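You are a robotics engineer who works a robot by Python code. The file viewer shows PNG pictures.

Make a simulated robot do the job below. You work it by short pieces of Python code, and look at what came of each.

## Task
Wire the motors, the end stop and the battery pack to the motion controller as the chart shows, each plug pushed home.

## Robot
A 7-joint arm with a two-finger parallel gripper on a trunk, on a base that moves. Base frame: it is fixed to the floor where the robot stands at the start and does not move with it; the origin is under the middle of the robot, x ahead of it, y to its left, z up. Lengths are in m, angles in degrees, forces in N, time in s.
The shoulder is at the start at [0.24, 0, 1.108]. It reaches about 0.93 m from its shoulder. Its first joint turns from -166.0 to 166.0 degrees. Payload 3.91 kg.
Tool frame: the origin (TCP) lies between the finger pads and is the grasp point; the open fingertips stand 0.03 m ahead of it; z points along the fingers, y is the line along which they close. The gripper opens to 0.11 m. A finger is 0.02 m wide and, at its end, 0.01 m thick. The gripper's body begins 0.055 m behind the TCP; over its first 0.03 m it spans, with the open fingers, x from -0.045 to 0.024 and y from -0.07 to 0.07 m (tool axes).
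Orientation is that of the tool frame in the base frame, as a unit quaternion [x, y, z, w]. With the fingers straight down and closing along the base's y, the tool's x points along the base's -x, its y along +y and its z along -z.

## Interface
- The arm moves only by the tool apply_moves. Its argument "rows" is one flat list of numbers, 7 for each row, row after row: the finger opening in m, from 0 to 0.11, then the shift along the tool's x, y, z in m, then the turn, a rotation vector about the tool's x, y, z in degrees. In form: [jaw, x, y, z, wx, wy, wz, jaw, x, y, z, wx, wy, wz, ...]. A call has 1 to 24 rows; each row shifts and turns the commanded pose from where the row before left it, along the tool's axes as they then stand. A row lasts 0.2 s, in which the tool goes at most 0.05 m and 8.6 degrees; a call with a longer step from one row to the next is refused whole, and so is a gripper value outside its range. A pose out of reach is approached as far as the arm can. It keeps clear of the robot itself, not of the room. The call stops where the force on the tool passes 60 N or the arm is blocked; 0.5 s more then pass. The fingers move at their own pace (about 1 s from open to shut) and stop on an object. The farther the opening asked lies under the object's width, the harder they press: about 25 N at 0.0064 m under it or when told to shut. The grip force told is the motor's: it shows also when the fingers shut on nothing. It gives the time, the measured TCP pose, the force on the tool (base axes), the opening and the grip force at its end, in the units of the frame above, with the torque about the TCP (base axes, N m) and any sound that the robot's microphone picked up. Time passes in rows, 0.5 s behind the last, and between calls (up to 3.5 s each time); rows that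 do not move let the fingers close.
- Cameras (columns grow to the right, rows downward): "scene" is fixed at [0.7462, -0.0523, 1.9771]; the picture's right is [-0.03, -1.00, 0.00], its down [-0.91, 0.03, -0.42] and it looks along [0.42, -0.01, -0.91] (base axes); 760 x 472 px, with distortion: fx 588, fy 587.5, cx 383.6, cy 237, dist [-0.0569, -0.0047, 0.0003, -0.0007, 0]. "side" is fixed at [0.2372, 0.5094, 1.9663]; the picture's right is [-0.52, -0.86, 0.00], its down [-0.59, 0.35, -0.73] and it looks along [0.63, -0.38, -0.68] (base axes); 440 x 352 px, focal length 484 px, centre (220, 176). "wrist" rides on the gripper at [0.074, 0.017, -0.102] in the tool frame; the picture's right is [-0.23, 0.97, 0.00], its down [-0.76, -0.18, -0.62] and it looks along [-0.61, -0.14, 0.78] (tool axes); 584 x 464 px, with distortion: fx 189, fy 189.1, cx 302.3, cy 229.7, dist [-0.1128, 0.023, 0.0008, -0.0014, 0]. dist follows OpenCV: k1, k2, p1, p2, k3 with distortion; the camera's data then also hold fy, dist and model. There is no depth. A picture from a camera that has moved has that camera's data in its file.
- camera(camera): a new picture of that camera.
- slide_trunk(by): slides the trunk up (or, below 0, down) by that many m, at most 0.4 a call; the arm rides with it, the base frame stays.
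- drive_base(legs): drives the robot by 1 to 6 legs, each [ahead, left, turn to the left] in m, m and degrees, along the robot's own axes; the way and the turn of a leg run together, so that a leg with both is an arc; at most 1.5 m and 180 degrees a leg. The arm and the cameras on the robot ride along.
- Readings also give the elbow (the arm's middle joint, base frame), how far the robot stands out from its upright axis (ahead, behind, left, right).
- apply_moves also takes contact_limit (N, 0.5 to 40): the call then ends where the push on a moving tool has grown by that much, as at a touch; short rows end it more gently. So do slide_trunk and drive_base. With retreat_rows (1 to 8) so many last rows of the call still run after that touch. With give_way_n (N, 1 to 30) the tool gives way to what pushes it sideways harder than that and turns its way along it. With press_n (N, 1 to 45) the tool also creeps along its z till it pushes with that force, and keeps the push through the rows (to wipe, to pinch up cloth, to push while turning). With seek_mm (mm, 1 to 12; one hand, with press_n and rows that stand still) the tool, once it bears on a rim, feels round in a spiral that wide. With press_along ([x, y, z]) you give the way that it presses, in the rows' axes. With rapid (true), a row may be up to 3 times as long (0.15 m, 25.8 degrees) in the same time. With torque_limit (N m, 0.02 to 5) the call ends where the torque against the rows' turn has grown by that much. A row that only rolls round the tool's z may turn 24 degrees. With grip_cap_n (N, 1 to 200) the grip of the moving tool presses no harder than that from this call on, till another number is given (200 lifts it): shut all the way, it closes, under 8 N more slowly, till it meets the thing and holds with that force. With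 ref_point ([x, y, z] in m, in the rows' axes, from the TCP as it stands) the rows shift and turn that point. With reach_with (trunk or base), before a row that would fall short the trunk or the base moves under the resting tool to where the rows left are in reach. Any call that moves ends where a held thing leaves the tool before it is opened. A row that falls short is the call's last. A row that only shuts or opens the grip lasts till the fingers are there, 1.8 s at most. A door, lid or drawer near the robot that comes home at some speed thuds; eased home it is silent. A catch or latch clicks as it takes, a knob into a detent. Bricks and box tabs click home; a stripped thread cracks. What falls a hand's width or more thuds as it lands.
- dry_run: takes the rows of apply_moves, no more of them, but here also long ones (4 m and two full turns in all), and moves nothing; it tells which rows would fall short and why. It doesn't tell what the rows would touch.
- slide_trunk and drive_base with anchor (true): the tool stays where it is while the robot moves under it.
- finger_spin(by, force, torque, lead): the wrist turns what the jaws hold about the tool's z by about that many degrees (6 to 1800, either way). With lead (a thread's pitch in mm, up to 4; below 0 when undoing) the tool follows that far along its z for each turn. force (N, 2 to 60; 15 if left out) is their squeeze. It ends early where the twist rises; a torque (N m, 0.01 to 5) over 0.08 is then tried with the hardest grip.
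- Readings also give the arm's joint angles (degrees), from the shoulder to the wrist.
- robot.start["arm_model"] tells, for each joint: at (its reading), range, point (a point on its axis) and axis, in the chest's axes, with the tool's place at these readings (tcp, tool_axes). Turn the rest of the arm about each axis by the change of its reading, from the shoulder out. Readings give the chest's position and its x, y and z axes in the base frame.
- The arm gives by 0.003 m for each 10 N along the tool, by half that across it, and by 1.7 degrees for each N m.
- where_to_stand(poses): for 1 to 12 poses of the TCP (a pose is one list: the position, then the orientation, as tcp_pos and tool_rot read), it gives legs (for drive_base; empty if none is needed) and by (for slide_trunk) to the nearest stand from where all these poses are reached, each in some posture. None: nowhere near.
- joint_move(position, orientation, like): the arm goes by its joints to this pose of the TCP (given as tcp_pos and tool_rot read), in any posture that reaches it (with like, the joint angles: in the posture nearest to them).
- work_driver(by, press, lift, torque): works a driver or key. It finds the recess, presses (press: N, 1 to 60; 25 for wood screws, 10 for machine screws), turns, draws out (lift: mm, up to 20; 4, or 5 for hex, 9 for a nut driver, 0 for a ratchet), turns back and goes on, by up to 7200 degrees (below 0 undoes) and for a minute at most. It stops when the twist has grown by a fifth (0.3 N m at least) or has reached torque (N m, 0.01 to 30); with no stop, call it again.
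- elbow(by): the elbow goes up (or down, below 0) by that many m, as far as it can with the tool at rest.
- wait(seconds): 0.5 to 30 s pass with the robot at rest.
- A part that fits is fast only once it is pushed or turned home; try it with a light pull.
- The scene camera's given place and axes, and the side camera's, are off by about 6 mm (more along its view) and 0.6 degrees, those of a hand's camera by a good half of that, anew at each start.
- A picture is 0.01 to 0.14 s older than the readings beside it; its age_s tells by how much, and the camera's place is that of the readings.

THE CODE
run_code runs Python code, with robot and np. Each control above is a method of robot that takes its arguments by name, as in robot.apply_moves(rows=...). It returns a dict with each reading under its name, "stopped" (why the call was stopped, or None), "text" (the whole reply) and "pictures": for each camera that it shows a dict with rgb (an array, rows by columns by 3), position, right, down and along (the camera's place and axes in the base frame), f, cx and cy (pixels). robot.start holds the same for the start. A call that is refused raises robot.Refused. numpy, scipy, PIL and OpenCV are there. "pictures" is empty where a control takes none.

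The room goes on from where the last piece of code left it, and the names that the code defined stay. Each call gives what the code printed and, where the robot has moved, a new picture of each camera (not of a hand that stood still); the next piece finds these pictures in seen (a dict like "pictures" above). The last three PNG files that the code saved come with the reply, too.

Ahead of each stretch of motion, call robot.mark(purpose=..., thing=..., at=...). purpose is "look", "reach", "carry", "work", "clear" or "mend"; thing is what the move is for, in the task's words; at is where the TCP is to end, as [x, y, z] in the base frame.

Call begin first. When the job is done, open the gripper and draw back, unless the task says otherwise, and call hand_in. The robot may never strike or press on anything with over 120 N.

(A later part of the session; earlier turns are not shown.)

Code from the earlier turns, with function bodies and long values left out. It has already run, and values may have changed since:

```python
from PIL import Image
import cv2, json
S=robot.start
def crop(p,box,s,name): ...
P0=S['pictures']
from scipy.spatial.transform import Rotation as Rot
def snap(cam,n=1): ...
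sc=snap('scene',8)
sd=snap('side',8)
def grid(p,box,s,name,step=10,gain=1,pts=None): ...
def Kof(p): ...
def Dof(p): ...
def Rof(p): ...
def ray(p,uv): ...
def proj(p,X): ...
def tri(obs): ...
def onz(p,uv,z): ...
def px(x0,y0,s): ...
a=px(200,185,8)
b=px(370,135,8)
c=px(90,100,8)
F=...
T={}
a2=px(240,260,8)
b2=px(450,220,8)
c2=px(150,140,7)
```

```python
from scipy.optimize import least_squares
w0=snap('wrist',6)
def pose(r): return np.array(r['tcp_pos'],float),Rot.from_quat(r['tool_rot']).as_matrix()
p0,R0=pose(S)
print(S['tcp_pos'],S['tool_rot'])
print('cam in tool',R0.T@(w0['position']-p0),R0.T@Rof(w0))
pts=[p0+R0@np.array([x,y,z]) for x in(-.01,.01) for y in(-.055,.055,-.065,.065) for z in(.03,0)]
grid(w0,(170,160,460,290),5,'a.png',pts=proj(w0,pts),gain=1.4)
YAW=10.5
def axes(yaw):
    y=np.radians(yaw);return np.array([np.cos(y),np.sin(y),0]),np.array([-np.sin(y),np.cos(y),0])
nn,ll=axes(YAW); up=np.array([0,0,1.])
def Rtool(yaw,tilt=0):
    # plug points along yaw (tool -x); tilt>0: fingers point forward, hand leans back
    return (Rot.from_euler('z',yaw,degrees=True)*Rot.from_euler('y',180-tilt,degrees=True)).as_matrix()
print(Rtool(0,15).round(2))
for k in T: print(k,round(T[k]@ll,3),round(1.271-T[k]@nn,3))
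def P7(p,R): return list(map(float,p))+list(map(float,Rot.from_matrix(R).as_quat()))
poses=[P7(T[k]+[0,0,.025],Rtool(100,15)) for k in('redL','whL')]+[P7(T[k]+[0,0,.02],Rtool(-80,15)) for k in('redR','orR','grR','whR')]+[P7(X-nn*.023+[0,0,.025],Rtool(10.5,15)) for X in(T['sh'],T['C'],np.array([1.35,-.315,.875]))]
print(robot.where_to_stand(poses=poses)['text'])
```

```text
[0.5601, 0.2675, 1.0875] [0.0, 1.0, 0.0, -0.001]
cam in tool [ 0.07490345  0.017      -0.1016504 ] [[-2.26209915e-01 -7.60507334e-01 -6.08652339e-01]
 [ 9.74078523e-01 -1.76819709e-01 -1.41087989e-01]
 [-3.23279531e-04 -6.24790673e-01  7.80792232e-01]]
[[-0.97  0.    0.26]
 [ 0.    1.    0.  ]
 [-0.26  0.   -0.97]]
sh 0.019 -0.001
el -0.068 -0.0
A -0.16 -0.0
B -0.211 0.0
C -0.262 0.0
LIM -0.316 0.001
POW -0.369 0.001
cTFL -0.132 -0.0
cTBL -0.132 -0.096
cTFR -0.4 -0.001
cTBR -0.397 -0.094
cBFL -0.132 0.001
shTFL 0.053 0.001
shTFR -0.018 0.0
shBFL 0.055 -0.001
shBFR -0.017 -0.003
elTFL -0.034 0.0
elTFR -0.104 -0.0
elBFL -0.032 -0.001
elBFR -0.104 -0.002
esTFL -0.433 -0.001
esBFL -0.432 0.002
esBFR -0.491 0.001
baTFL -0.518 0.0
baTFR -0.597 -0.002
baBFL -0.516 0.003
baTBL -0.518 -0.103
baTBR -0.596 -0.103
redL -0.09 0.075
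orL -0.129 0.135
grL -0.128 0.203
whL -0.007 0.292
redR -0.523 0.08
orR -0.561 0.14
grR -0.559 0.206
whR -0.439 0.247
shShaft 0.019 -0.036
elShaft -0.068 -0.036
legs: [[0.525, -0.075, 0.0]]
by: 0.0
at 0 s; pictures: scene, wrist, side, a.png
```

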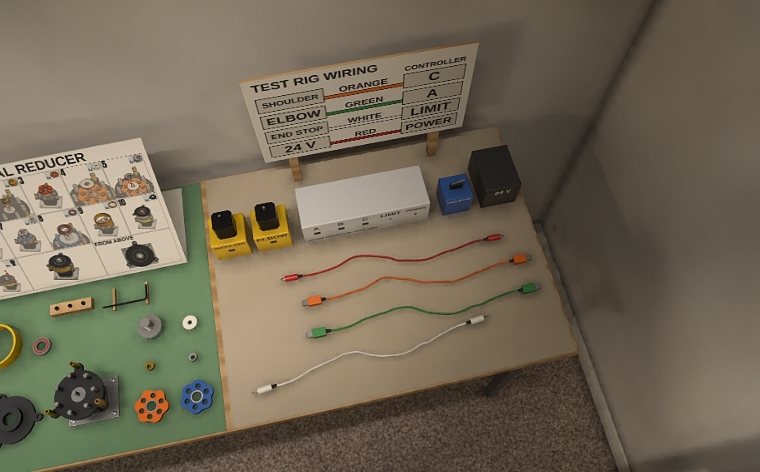

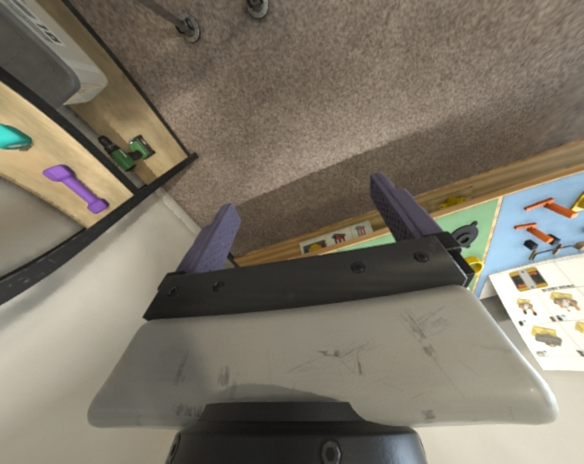

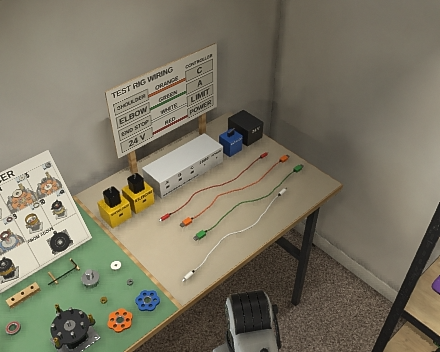

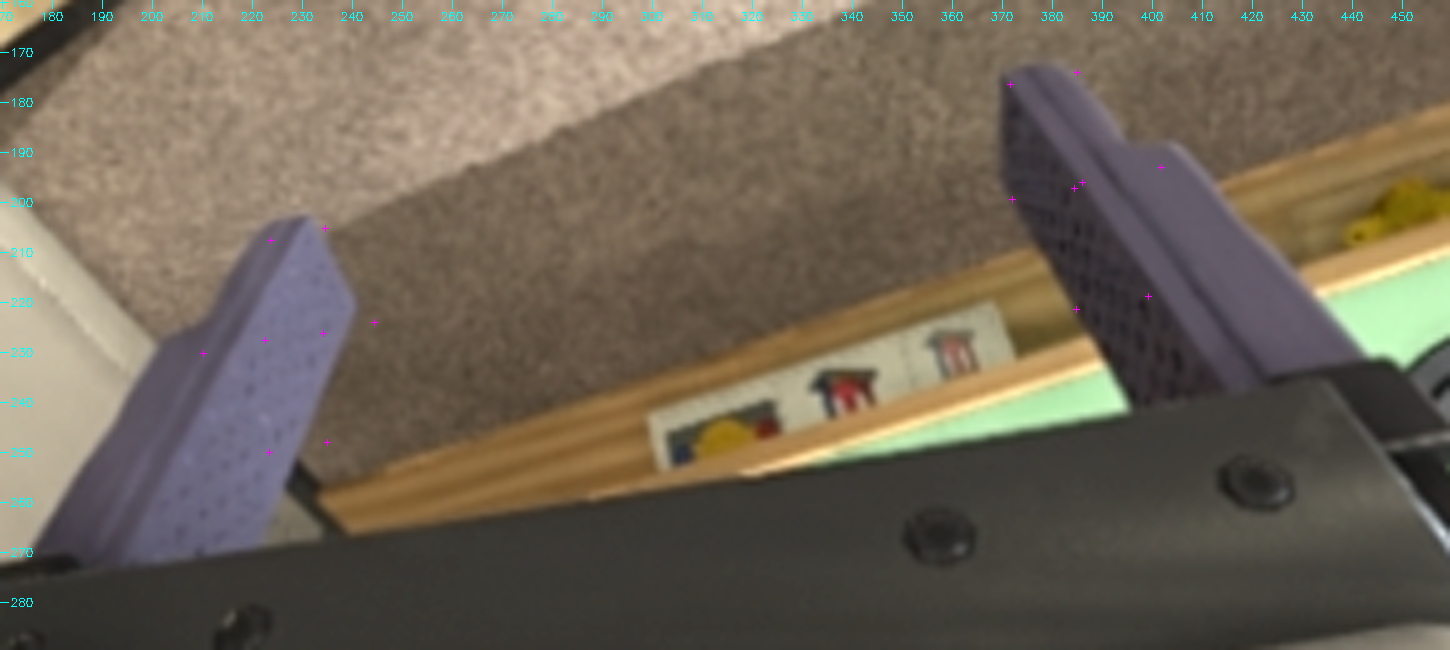

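```python
def brief(r):
    print({k:r.get(k) for k in('stopped','time_s','tcp_pos','tool_rot','force','ft_torque','opening','finger_force','joint angles')})
robot.mark(purpose='reach',thing='red cable, plug for POWER',at=[0.99,0.31,1.09])
r=robot.drive_base(legs=[[0.48,-0.098,10.5]])
print(r['text'])
last=r
```

```text
time_s: 3.0
tcp_pos: [0.9911, 0.3118, 1.0878]
tool_rot: [-0.092, 0.996, 0.0, 0.0]
force: [0.2, 0.6, -0.1]
ft_torque: [0.0, 0.01, -0.02]
opening: 0.1101
finger_force: 0.1
joint angles: [-96.2, 96.6, 65.7, 113.1, -106.4, -109.3, -21.2]
elbow: [0.6545, 0.3416, 1.1643]
trunk travel left (down, up): [-0.623, 0.06]
robot x, y, heading: [0.4915, -0.0534, 10.5]
stands out: [0.606, 0.34, 0.424, 0.34]
chest position: [0.6278, -0.0277, 1.1075]
chest axes: [[0.9829, 0.184, 0.0006], [-0.184, 0.9829, 0.0], [-0.0006, -0.0001, 1.0]]
at 3 s; pictures: scene, wrist, side
```

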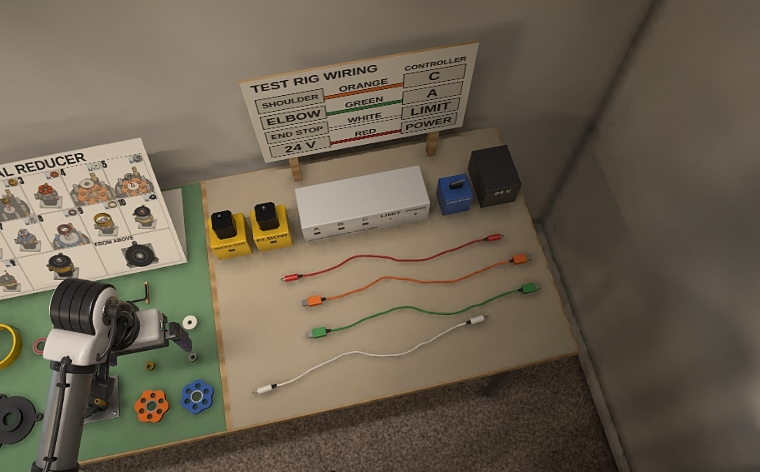

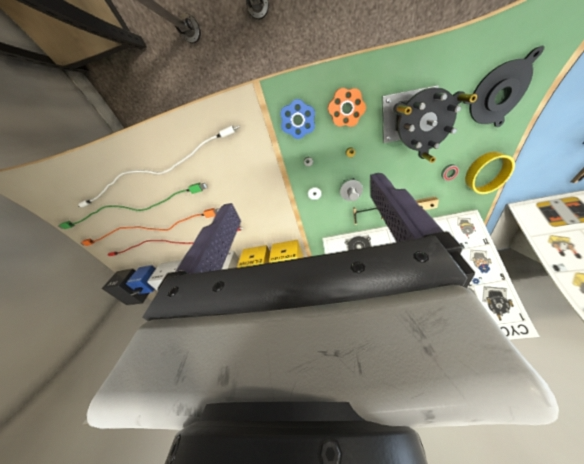

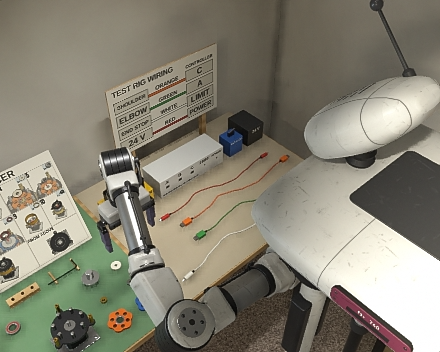

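```python
from scipy.spatial.transform import Slerp
W={}
W[1]=snap('wrist',6); sc1=snap('scene',6); sd1=snap('side',6)
p1,R1=pose(last)
print(R1.T@(W[1]['position']-p1),'\n',R1.T@Rof(W[1]))
# housing corners on plane x=0.024 (tool)
for uv in [(90,425),(555,420),(146,320),(470,288)]:
    o,d=ray(W[1],uv);o=R1.T@(o-p1);d=R1.T@d;print(uv,(o+d*(0.024-o[0])/d[0]).round(3))
def path_rows(p,R,j0,wps,vmax=0.04,wmax=7.5,blend=0.03,ease=True):
    """wps: list of (pos,R,jaw). corners rounded; returns rows"""
    P=[np.array(p,float)]+[np.array(w[0],float) for w in wps]; RR=Rot.from_matrix([R]+[w[1] for w in wps]); J=[j0]+[w[2] for w in wps]
    seg=[max(np.linalg.norm(P[i+1]-P[i])/vmax,np.degrees((RR[i].inv()*RR[i+1]).magnitude())/wmax,1e-3) for i in range(len(wps))]
    t=np.r_[0,np.cumsum(seg)]; sl=Slerp(t,RR); P=np.array(P)
    lin=lambda u:np.array([np.interp(u,t,P[:,k]) for k in range(3)])
    def pos(u):
        for i in range(1,len(t)-1):
            h=min(blend/vmax,seg[i-1]/2,seg[i]/2)
            if h>0 and abs(u-t[i])<h:
                s=(u-t[i]+h)/(2*h); return (1-s)**2*lin(t[i]-h)+2*s*(1-s)*P[i]+s*s*lin(t[i]+h)
        return lin(u)
    if ease:
        n=max(int(np.ceil(t[-1]+1.0)),2); w=np.ones(n); w[0]=w[-1]=.5
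    else:
        n=max(int(np.ceil(t[-1]-1e-6)),1); w=np.ones(n)
    us=np.minimum(np.cumsum(w)/w.sum()*t[-1],t[-1])
    rows=[];pc=P[0];Rc=RR[0]
    for u in us:
        pn=pos(u);Rn=sl(u)
        j=J[min(int(np.searchsorted(t,u-1e-9)),len(J)-1)]
        rows+= [float(j)]+list(map(float,Rc.inv().apply(pn-pc)))+list(map(float,(Rc.inv()*Rn).as_rotvec(degrees=True)))
        pc,Rc=pn,Rn
    return rows
JAW=0.11
def go(wps,dry=False,show=True,vmax=0.04,wmax=7.5,blend=0.03,ease=True,**kw):
    global last,JAW
    p,R=pose(last)
    rows=path_rows(p,R,JAW,wps,vmax,wmax,blend,ease)
    if dry:
        print(len(rows)//7,'rows',robot.dry_run(rows=rows[:168])['text']);return
    for i in range(0,len(rows),168):
        last=robot.apply_moves(rows=rows[i:i+168],**kw)
        if last['stopped']: break
    JAW=wps[-1][2]
    if show: brief(last)
    return last
def sdz(X): return np.array([X@ll,1.271-X@nn,X[2]])
def XX(s,d,z): return s*ll+(1.271-d)*nn+z*up
# plug headings from the scene picture
HD={'redL':(a2(498,127),a2(327,156)),'orL':(a2(688,311),a2(495,345)),'grL':(a2(728,564),a2(532,599)),'whL':(a2(294,1001),a2(95,1063)),
'redR':(b2(268,156),b2(430,124)),'orR':(b2(473,329),b2(652,295)),'grR':(b2(543,564),b2(728,526)),'whR':(b2(131,824),b2(312,767))}
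for k,(u,v) in HD.items():
    e=onz(sc,v,.845)-onz(sc,u,.845);print(k,np.degrees(np.arctan2(e[1],e[0])).round(1),np.linalg.norm(e).round(4))
go([(XX(-.06,.13,1.0),Rtool(60,12),.04),(XX(-.09,.075,.90),Rtool(100,12),.04)],dry=True)
pts=[p1+R1@np.array([x,y,z]) for x in(-.01,.01) for y in(-.055,.055,-.065,.065) for z in(.03,)]
grid(sc1,(100,280,220,380),8,'a.png',pts=proj(sc1,pts),gain=1.3)
grid(sd1,(90,170,180,250),10,'b.png',pts=proj(sd1,pts),gain=1.3)
grid(W[1],(40,100,380,310),4,'c.png',pts=proj(W[1],list(T.values())),step=20)
```

```text
[ 0.07338969  0.01611592 -0.1021    ] 
 [[-2.26250425e-01 -7.61656126e-01 -6.07199054e-01]
 [ 9.74069152e-01 -1.77026538e-01 -1.40893192e-01]
 [-1.78183538e-04 -6.23331012e-01  7.81958066e-01]]
(90, 425) [ 0.024 -0.049 -0.1  ]
(555, 420) [ 0.024  0.047 -0.1  ]
(146, 320) [ 0.024 -0.053 -0.074]
(470, 288) [ 0.024  0.05  -0.076]
redL 98.7 0.0444
orL 98.9 0.0493
grL 98.8 0.0489
whL 106.1 0.0488
redR -79.7 0.045
orR -80.5 0.0491
grR -79.9 0.0499
whR -74.2 0.0486
14 rows every row is in reach
at 3 s; pictures: scene, wrist, side, a.png, b.png, c.png
```

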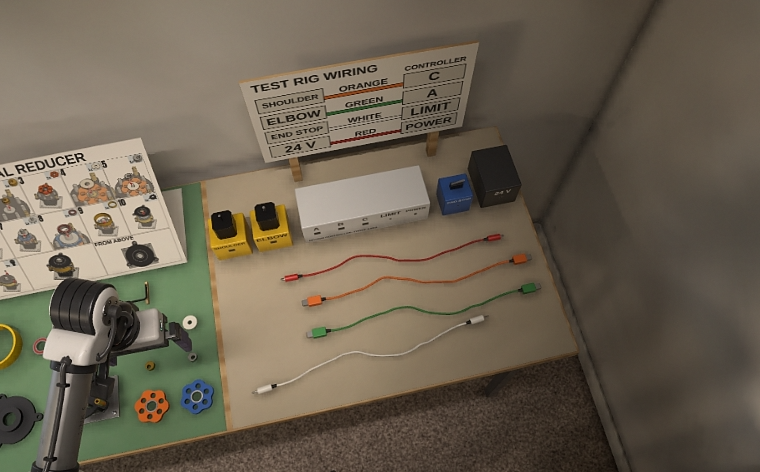

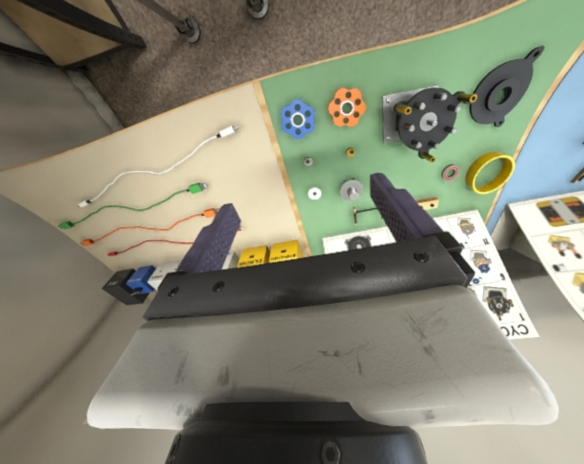

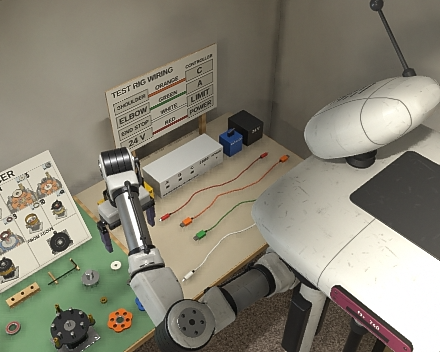

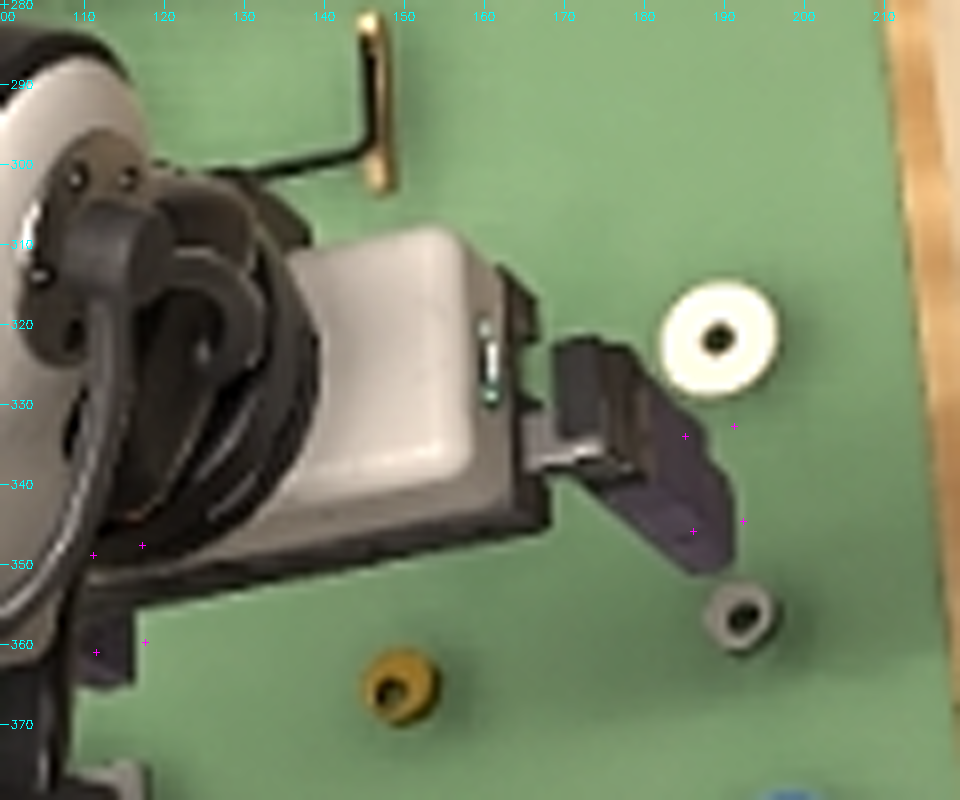

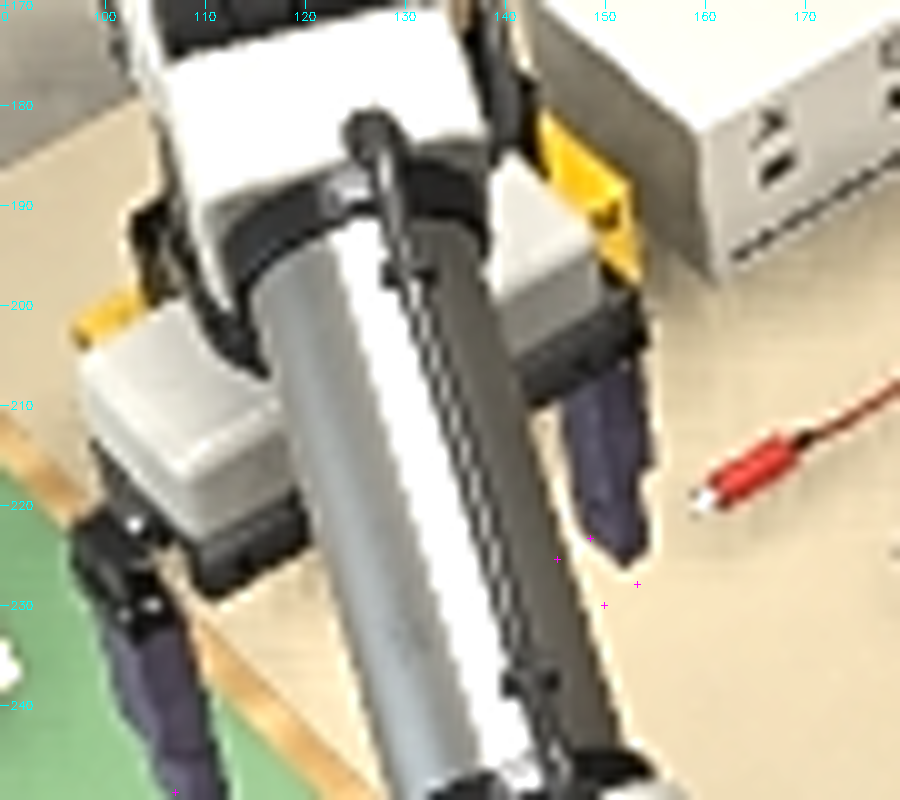

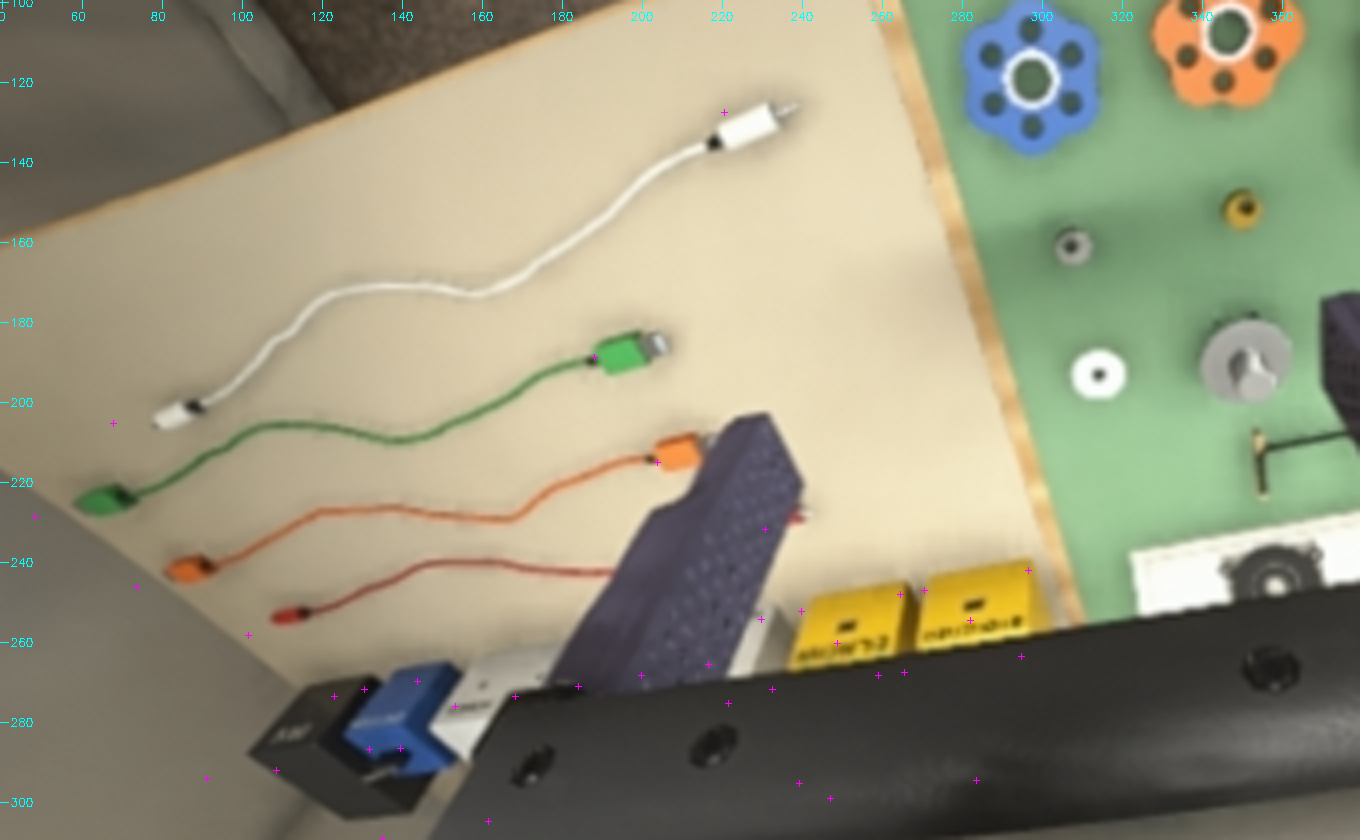

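```python
LOG={1:last}
robot.mark(purpose='reach',thing='red cable, plug for POWER',at=list(XX(-.09,.075,.85)))
go([(XX(-.04,.135,0.97),Rtool(60,12),.04)])
def shot(i,fixed=False):
    W[i]=snap('wrist',5);LOG[i]=last
    p,R=pose(last);print('cam in tool',(R.T@(W[i]['position']-p)).round(4))
    if fixed: SC[i]=snap('scene',5);SD[i]=snap('side',5)
SC={0:sc,1:sc1};SD={0:sd,1:sd1}
shot(2,True)
print(XX(-.04,.135,0.97))
grid(W[2],(100,40,440,290),4,'c.png',step=20)
```

```text
{'stopped': None, 'time_s': 5.1, 'tcp_pos': [1.1269, 0.1675, 0.9701], 'tool_rot': [-0.498, 0.861, 0.051, 0.088], 'force': [-0.5, 1.0, 0.0], 'ft_torque': [-0.04, 0.02, 0.01], 'opening': 0.0399, 'finger_force': 0.0, 'joint angles': [-72.2, 104.7, 88.0, 122.4, -91.9, -86.0, -100.1]}
cam in tool [ 0.0734  0.0164 -0.1014]
[1.124267   0.16768936 0.97      ]
at 5 s; pictures: scene, wrist, side, c.png
```

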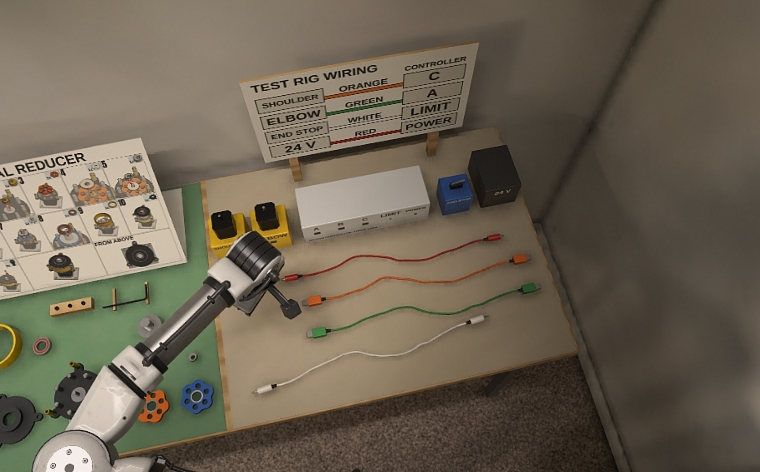

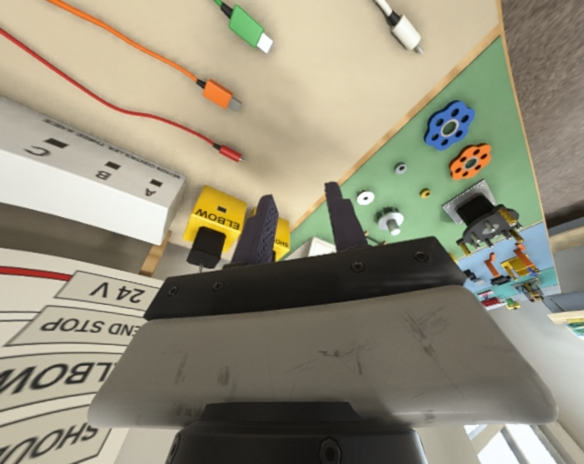

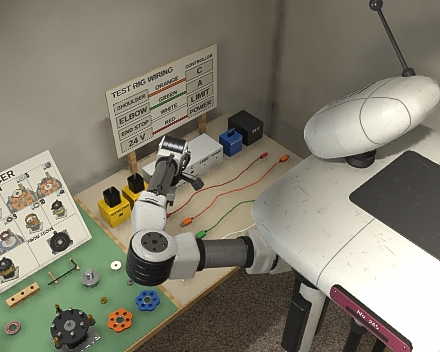

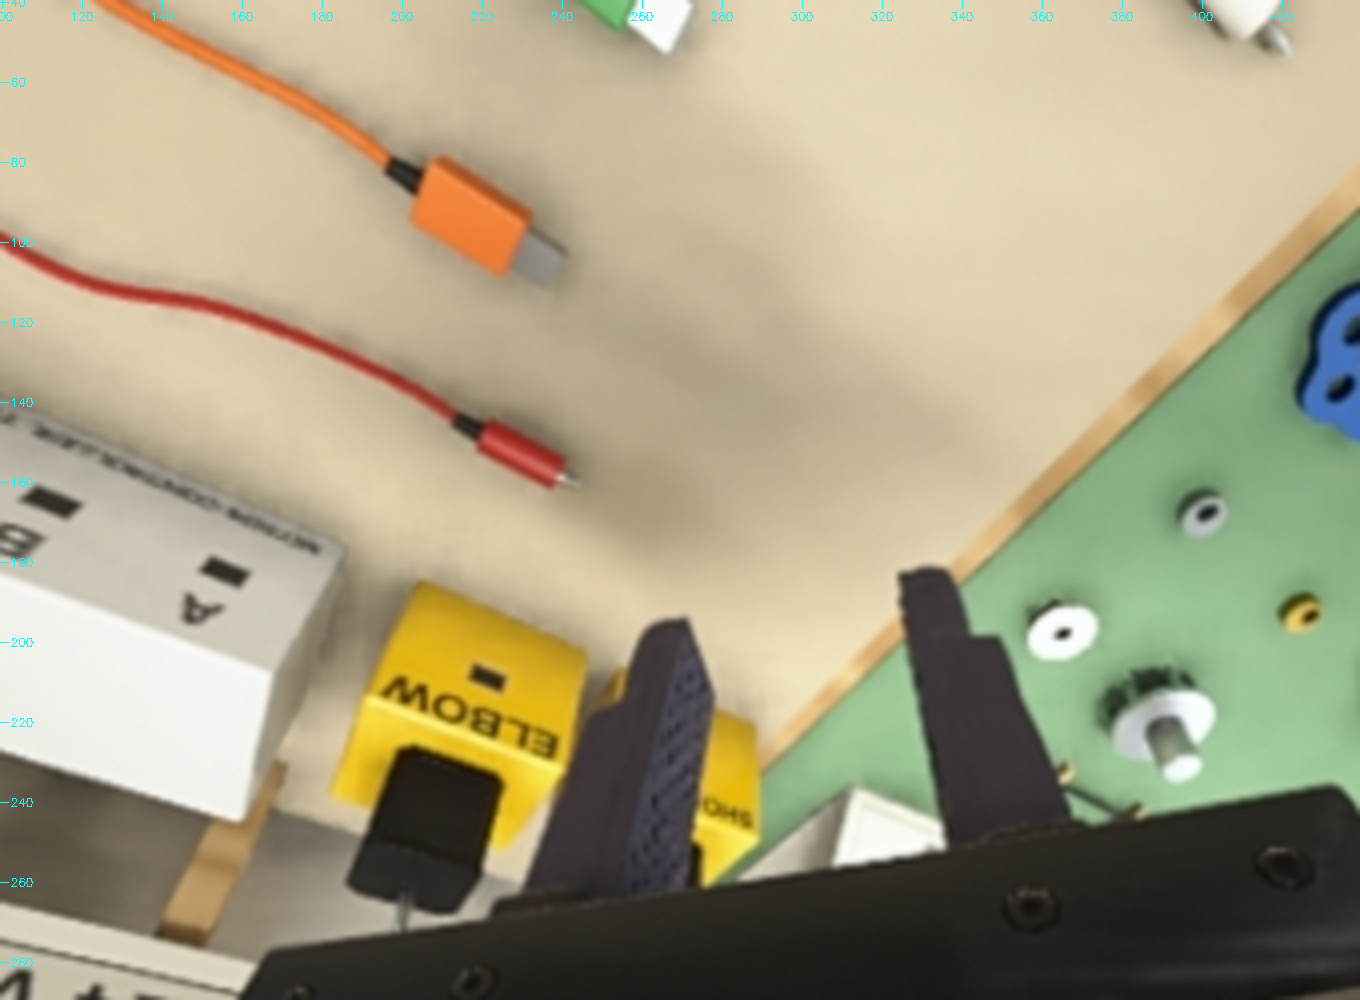

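```python
def blob(p,uv,r=4,dark=True,it=3,ch=None,ry=None):
    im=p['rgb'].astype(float); g=im.mean(2) if ch is None else im[...,ch]
    u,v=uv; ry=ry or r
    yy,xx=np.mgrid[:g.shape[0],:g.shape[1]]
    for _ in range(it):
        rr=np.hypot((xx-u)/r,(yy-v)/ry); m=rr<=1; ring=(rr>1)&(rr<1+1.5/min(r,ry))
        bg=np.median(g[ring]); w=(bg-g[m]) if dark else (g[m]-bg)
        w=np.clip(w-.25*w.max(),0,.5*w.max())
        u,v=(w*xx[m]).sum()/w.sum(),(w*yy[m]).sum()/w.sum()
    return (u,v)
OB={'sc':{k:v[0] for k,v in F.items()},'sd':{k:v[1] for k,v in F.items()}}
OB['sc'].update({'ES':b(704,564),'BAT':b(1044,497)})
e=px(100,280,8); OB['sc'].update({'wash':e(719,338),'nut':e(741,616),'brass':e(391,692)})
e=px(40,100,4)
OB[1]={'whL':e(748,124),'grL':e(621,353),'orL':e(679,452),'whR':e(174,415),'grR':e(103,500),'orR':e(189,569),'redR':e(287,616),'wash':e(1099,375),'nut':e(1071,246),'brass':e(1246,208),
 'sh':blob(W[1],e(974,605)),'el':blob(W[1],e(848,626)),'LIM':e(483,686),'shBFL':e(1031,559),'elBFL':e(906,581)}
e=px(100,40,4)
OB[2]={'orL':e(471,215),'redL':e(521,454),'wash':e(1062,633),'nut':e(1207,513),'brass':e(1310,616),'el':blob(W[2],e(488,677),6),'A':blob(W[2],e(225,572),8,ry=5),'B':blob(W[2],e(51,502),9,ry=5),'C':blob(W[2],(56,143),14,ry=6),
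 'cBFL':e(344,548),'cTFL':e(271,670),'cTBL':e(243,821),'elBFR':e(419,580),'elBFL':e(587,653),'elTFR':e(368,695),'elTFL':e(565,771),'shBFL':e(755,725)}
# finger corners in the wrist picture (tool point, pixel)
e0=px(170,160,5)
FING=[((.01,-.055,.03),e0(308,214)),((-.01,-.055,.03),e0(357,305)),((.01,.055,.03),e0(1001,70)),((-.01,.055,.03),e0(1003,185)),
((.01,-.02,.03),e(687,617)),((-.01,-.02,.03),e(715,695)),((.01,.02,.03),e(898,573))]
CP=np.array([0.074,0.0166,-0.1018]); CR=R1.T@Rof(W[1])
CR=np.array([[-.2262,-.7616,-.6072],[.9741,-.1769,-.1410],[0,-.6233,.7819]]);U,_,V=np.linalg.svd(CR);CR=U@V
def toolpose(p):
    R=Rof(p)@CR.T; return p['position']-R@CP,R
def mk(p,pos,R):
    q=dict(p);q['position']=pos;q['right'],q['down'],q['along']=R.T;return q
def corr(p,x):
    R=Rof(p);return mk(p,p['position']+R@x[:3],R@Rot.from_rotvec(x[3:]).as_matrix())
def fproj(p,X):
    R=np.array([p['right'],p['down'],p['along']]).T
    c=(np.atleast_2d(X)-p['position'])@R;x=c[:,0]/c[:,2];y=c[:,1]/c[:,2];k1,k2,p1_,p2_,k3=Dof(p);r2=x*x+y*y;f=1+k1*r2+k2*r2*r2
    return np.c_[p['f']*(x*f+2*p1_*x*y+p2_*(r2+2*x*x))+p['cx'],p.get('fy',p['f'])*(y*f+p1_*(r2+2*y*y)+2*p2_*x*y)+p['cy']]
FACE=['sh','el','A','B','C','LIM','POW','ES','BAT']
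def BA(verbose=True):
    global PT,MX,CAM,G
    ws=[k for k in OB if k not in('sc','sd')]; names=sorted({n for o in OB.values() for n in o})
    X0=[PT[n] if n in PT else onz(sc,OB['sc'][n],.83) for n in names]
    x0=np.r_[np.zeros(18+6*len(ws)),G,np.ravel(X0)]; o=18+6*len(ws)
    def cams(x):
        C={'sc':corr(sc,x[:6]),'sd':corr(sd,x[6:12])}
        for i,k in enumerate(ws): C[k]=corr(W[k],x[12:18]+x[18+6*i:24+6*i])
        return C
    idx={k:[names.index(n) for n in OB[k]] for k in OB};uv={k:np.array(list(OB[k].values())) for k in OB}
    def res(x):
        C=cams(x);zt,zs,yaw,df=x[o:o+4];X=x[o+4:].reshape(-1,3);n_,l_=axes(yaw)
        r=[x[:12]/np.tile([.008]*3+[.01]*3,2),x[12:18]/([.004]*3+[.006]*3),x[18:o]/np.tile([.0006]*3+[.0015]*3,len(ws))]
        for k in OB:
            sg=np.array([(.25 if n in FACE else .6) for n in OB[k]])[:,None]
            r.append(((fproj(C[k],X[idx[k]])-uv[k])/sg).ravel())
        ct=corr(mk(W[1],CP,CR),x[12:18]); r.append(((fproj(ct,[f[0] for f in FING])-np.array([f[1] for f in FING]))/.6).ravel())
        for n,P in zip(names,X):
            if 'BF' in n: r.append([(P[2]-zt)/.0005])
            if n in FACE: r.append([(P[2]-zs)/(.0002 if n in('A','B','C','LIM','POW') else .002)])
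            if n in FACE or 'TF' in n or 'BF' in n: r.append([((P-[1.3,-.04,0])@n_-df)/(.0002 if n[0]=='c' or n in('A','B','C','LIM','POW') else .001)])
            if n in HD: r.append([(P[2]-zt-.006)/.0015])
        return np.concatenate(r)
    s=least_squares(res,x0,loss='soft_l1',x_scale='jac',max_nfev=40);x=s.x
    cov=np.linalg.inv(s.jac.T@s.jac);sg=np.sqrt(np.diag(cov))
    PT=dict(zip(names,x[o+4:].reshape(-1,3)));MX=x[12:18];CAM=cams(x);G=x[o:o+4]
    print('cost',s.cost,len(s.fun),'G',G.round(4),sg[o:o+4].round(4));print('sc',x[:6].round(4),'sd',x[6:12].round(4),'\nwrist',MX.round(4),sg[12:18].round(4))
    for i,k in enumerate(ws): print(k,x[18+6*i:24+6*i].round(4))
    for k in OB:
        er=np.linalg.norm(fproj(CAM[k],[PT[n] for n in OB[k]])-uv[k],axis=1);print(k,'rms',np.sqrt((er**2).mean()).round(2),[(n,round(v,1)) for n,v in zip(OB[k],er) if v>1.2])
    if verbose:
        for n in FACE+list(HD): print(n,PT[n].round(4),sdz(PT[n]).round(4))
PT=dict(T);G=np.array([.82,.86,10.5,0])
BA()
for n in('cTFL','elTFL','elShaft','baTFL','esTFL'):print(n,sdz(PT[n]).round(4))
```

```text
cost 176.10592378538865 321 G [8.35700e-01 8.70600e-01 1.07149e+01 9.00000e-04] [0.0134 0.0123 0.2882 0.0135]
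sc [-0.0041 -0.0013  0.0268  0.0021 -0.0019  0.0009] sd [-0.002   0.002   0.0399 -0.0025  0.0021  0.007 ] 
wrist [ 0.0045  0.0015 -0.007  -0.0093 -0.0042 -0.0004] [0.001  0.0011 0.0031 0.0054 0.0042 0.0036]
1 [-0.0076  0.0017 -0.0002 -0.0014 -0.0009  0.0002]
2 [ 0.0076  0.0057 -0.0097 -0.0004  0.0006 -0.0005]
sc rms 0.3 []
sd rms 0.38 []
1 rms 3.68 [('LIM', np.float64(14.1))]
2 rms 0.48 [('shBFL', np.float64(1.4))]
sh [1.247  0.2463 0.8695] [ 1.490e-02 -1.000e-04  8.695e-01]
el [1.2629 0.1625 0.8698] [-7.040e-02 -4.000e-04  8.698e-01]
A [1.2793 0.0742 0.8705] [-1.602e-01 -4.000e-04  8.705e-01]
B [1.2886 0.025  0.8705] [-2.102e-01 -5.000e-04  8.705e-01]
C [ 1.2979 -0.0242  0.8705] [-2.603e-01 -8.000e-04  8.705e-01]
LIM [ 1.3079 -0.0768  0.8707] [-0.3138 -0.001   0.8707]
POW [ 1.3177 -0.1285  0.8706] [-0.3665 -0.0012  0.8706]
ES [ 1.3345 -0.2187  0.8701] [-0.4582 -0.0013  0.8701]
BAT [ 1.3517 -0.3101  0.87  ] [-0.5513 -0.0016  0.87  ]
redL [1.1946 0.128  0.8415] [-0.0919  0.0731  0.8415]
orL [1.1444 0.0805 0.8407] [-0.1294  0.1311  0.8407]
grL [1.0788 0.0703 0.8404] [-0.1275  0.1974  0.8404]
whL [0.9724 0.1716 0.84  ] [-0.0085  0.2836  0.84  ]
redR [ 1.271  -0.2923  0.8422] [-0.519   0.0745  0.8422]
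orR [ 1.2208 -0.3401  0.8418] [-0.5569  0.1326  0.8418]
grR [ 1.1562 -0.3499  0.8419] [-0.5548  0.1979  0.8419]
whR [ 1.095  -0.2396  0.8412] [-0.4352  0.238   0.8412]
cTFL [-1.333e-01 -3.000e-04  9.021e-01]
elTFL [-0.0361  0.      0.8995]
elShaft [-0.0706 -0.0345  0.9564]
baTFL [-0.5131 -0.0019  0.9075]
esTFL [-0.428  -0.0016  0.9009]
at 5 s; pictures: none, as the robot has not moved
```

```python
OB[1].pop('LIM')
import inspect
_ls=least_squares
def least_squares(f,x0,**kw):
    kw['loss']='linear';return _ls(f,x0,**kw)
BA()
for k in (1,2):
    print(k,{n:(fproj(CAM[k],PT[n])[0]-OB[k][n]).round(1).tolist() for n in OB[k]})
for n in('wash','nut','brass','orL','el','elBFL'): print(n,tri([(W[1],OB[1][n]),(W[2],OB[2][n])]))
print(W[1]['position'],W[2]['position'],W[2]['dist'],W[2]['f'],W[2]['model'])
```

```text
cost 25.15241695300033 319 G [ 0.8048  0.8407 11.3436  0.0266] [0.0017 0.0015 0.2192 0.0017]
sc [ 0.0011 -0.0011  0.004   0.0105 -0.002  -0.0075] sd [-0.0054  0.0026  0.004  -0.0049  0.0004 -0.0015] 
wrist [ 0.0013  0.0005  0.0011 -0.0062  0.008  -0.0043] [0.0005 0.0005 0.0006 0.0032 0.0027 0.0027]
1 [ 0.0004  0.0002  0.0001 -0.0006  0.0009 -0.0008]
2 [-0.     -0.0003 -0.0003  0.0005 -0.0001  0.0007]
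sc rms 0.24 []
sd rms 0.31 []
1 rms 0.23 []
2 rms 0.31 []
sh [1.2678 0.2551 0.8411] [ 0.0198 -0.0221  0.8411]
el [1.285  0.1677 0.8413] [-0.0693 -0.0231  0.8413]
A [1.3039 0.0753 0.8407] [-0.1636 -0.0248  0.8407]
B [1.3143 0.0237 0.8406] [-0.2162 -0.0256  0.8406]
C [ 1.3247 -0.0281  0.8406] [-0.269  -0.0264  0.8406]
LIM [ 1.3356 -0.0826  0.8407] [-0.3246 -0.0272  0.8407]
POW [ 1.3466 -0.1373  0.8407] [-0.3804 -0.028   0.8407]
ES [ 1.3653 -0.232   0.84  ] [-0.4769 -0.0291  0.84  ]
BAT [ 1.3845 -0.3281  0.8399] [-0.575  -0.0305  0.8399]
redL [1.2142 0.1311 0.8106] [-0.0923  0.0532  0.8106]
orL [1.1615 0.0804 0.8106] [-0.1326  0.1143  0.8106]
grL [1.0929 0.0688 0.8106] [-0.1315  0.1839  0.8106]
whL [0.9799 0.1736 0.8105] [-0.0079  0.2759  0.8105]
redR [ 1.299  -0.3098  0.8108] [-0.5413  0.0502  0.8108]
orR [ 1.2467 -0.3604  0.8104] [-0.5815  0.1108  0.8104]
grR [ 1.1788 -0.3711  0.8106] [-0.5797  0.1795  0.8106]
whR [ 1.113  -0.2557  0.8107] [-0.4542  0.2232  0.8107]
1 {'whL': [-0.0, 0.0], 'grL': [0.0, 0.0], 'orL': [0.0, 0.2], 'whR': [-0.1, -0.2], 'grR': [-0.1, 0.2], 'orR': [-0.2, 0.2], 'redR': [0.1, 0.2], 'wash': [-0.1, 0.1], 'nut': [0.1, 0.2], 'brass': [-0.1, -0.0], 'sh': [0.1, 0.0], 'el': [0.1, -0.0], 'shBFL': [-0.6, -0.2], 'elBFL': [0.1, -0.2]}
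2 {'orL': [-0.0, -0.1], 'redL': [-0.0, 0.0], 'wash': [0.0, -0.1], 'nut': [0.0, -0.1], 'brass': [0.0, -0.0], 'el': [0.0, -0.0], 'A': [0.0, -0.1], 'B': [0.0, -0.0], 'C': [-0.0, 0.0], 'cBFL': [0.3, -0.3], 'cTFL': [-0.2, 0.4], 'cTBL': [-0.3, -0.3], 'elBFR': [0.1, -0.2], 'elBFL': [0.2, -0.1], 'elTFR': [-0.4, 0.2], 'elTFL': [-0.6, 0.2], 'shBFL': [0.5, 0.4]}
wash (array([1.11965807, 0.33342016, 0.80819397]), [np.float64(0.002621333159423226), np.float64(0.002621333159423387)])
nut (array([1.04608199, 0.3202397 , 0.80690712]), [np.float64(0.0029451012485964606), np.float64(0.0029451012485968106)])
brass (array([1.02911481, 0.40808398, 0.80660399]), [np.float64(0.0025106687680899473), np.float64(0.0025106687680900887)])
orL (array([1.15845889, 0.07560781, 0.80966609]), [np.float64(0.00330136203563351), np.float64(0.00330136203563375)])
el (array([1.27945367, 0.1618055 , 0.84348604]), [np.float64(0.0023411754750464584), np.float64(0.002341175475046452)])
elBFL (array([1.27478481, 0.19735136, 0.80574782]), [np.float64(0.0024172600603475894), np.float64(0.0024172600603478782)])
[0.916  0.3142 1.1899] [1.0666 0.0956 1.0546] [-0.1128  0.023   0.0008 -0.0014  0.    ] 189.0 radial
at 5 s; pictures: none, as the robot has not moved
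```

```python
def frame():
    global nn,ll,D0,YAW,ZT
    YAW=G[2];nn,ll=axes(YAW);D0=np.array([1.3,-.04,0])@nn+G[3];ZT=G[0]
frame()
def sdz(X): return np.array([X@ll,D0-X@nn,X[2]])
def XX(s,d,z): return s*ll+(D0-d)*nn+z*up
for n in FACE+list(HD)+['cTFL','elTFL','elShaft','baTFL','esTFL']: print(n,sdz(PT[n]).round(4))
YW={}
for k,(u,v) in HD.items():
    e_=onz(CAM['sc'],v,.811)-onz(CAM['sc'],u,.811);YW[k]=np.degrees(np.arctan2(e_[1],e_[0]))
print(YW)
TILT=12
def grasp_pose(C,yaw,back=0.002,tipz=0.0032):
    R=Rtool(yaw,TILT);a_=axes(yaw)[0]
    tip=np.array([C[0],C[1],ZT+tipz])-a_*back
    return tip-R[:,2]*.03,R
pg,Rg=grasp_pose(PT['redL'],YW['redL'])
robot.mark(purpose='reach',thing='red cable, plug for POWER',at=list(pg))
tgt=pg+up*.03
go([(pg+up*.07-nn*.005,Rtool(YW['redL']-3,TILT),.034),(tgt,Rg,.034)])
shot(3);print(tgt,toolpose(W[3])[0])
grid(W[3],(40,40,400,300),4,'c.png',step=20,pts=fproj(corr(W[3],MX),[PT[n] for n in('redL','orL','el','A','B','sh','cBFL','elBFL','elBFR','shBFL','shBFR','cTFL')]))
```

```text
sh [8.000e-04 1.000e-04 8.411e-01]
el [-8.840e-02  4.000e-04  8.413e-01]
A [-0.1826 -0.      0.8407]
B [-0.2353  0.      0.8406]
C [-0.2881  0.      0.8406]
LIM [-0.3437  0.      0.8407]
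POW [-0.3994  0.      0.8407]
ES [-4.96e-01  3.00e-04  8.40e-01]
BAT [-5.941e-01  4.000e-04  8.399e-01]
redL [-0.1102  0.077   0.8106]
orL [-0.1496  0.1386  0.8106]
grL [-0.1475  0.2082  0.8106]
whL [-0.0226  0.2984  0.8105]
redR [-0.5592  0.0806  0.8108]
orR [-0.5985  0.1418  0.8104]
grR [-0.5957  0.2105  0.8106]
whR [-0.4696  0.2523  0.8107]
cTFL [-0.1543 -0.      0.8745]
elTFL [-5.200e-02  2.000e-04  8.721e-01]
elShaft [-0.0883 -0.0351  0.9319]
baTFL [-5.538e-01 -1.000e-04  8.787e-01]
esTFL [-4.641e-01 -2.000e-04  8.721e-01]
{'redL': np.float64(99.2017090889338), 'orL': np.float64(99.40207769532334), 'grL': np.float64(99.32499374399931), 'whL': np.float64(106.57042953684092), 'redR': np.float64(-79.18529935216674), 'orR': np.float64(-79.9511678490877), 'grR': np.float64(-79.44412096592265), 'whR': np.float64(-73.6943843166915)}
{'stopped': None, 'time_s': 6.9, 'tcp_pos': [1.215, 0.1232, 0.8665], 'tool_rot': [0.759, -0.643, -0.079, -0.069], 'force': [0.8, -0.3, 0.0], 'ft_torque': [0.02, 0.01, 0.03], 'opening': 0.034, 'finger_force': 0.1, 'joint angles': [-49.9, 97.6, 102.4, 103.0, -86.9, -85.6, -141.8]}
cam in tool [ 0.0736  0.0188 -0.1015]
[1.21552154 0.1230058  0.86730587] [1.21328754 0.12343403 0.86648287]
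at 7 s; pictures: scene, wrist, side, c.png
```

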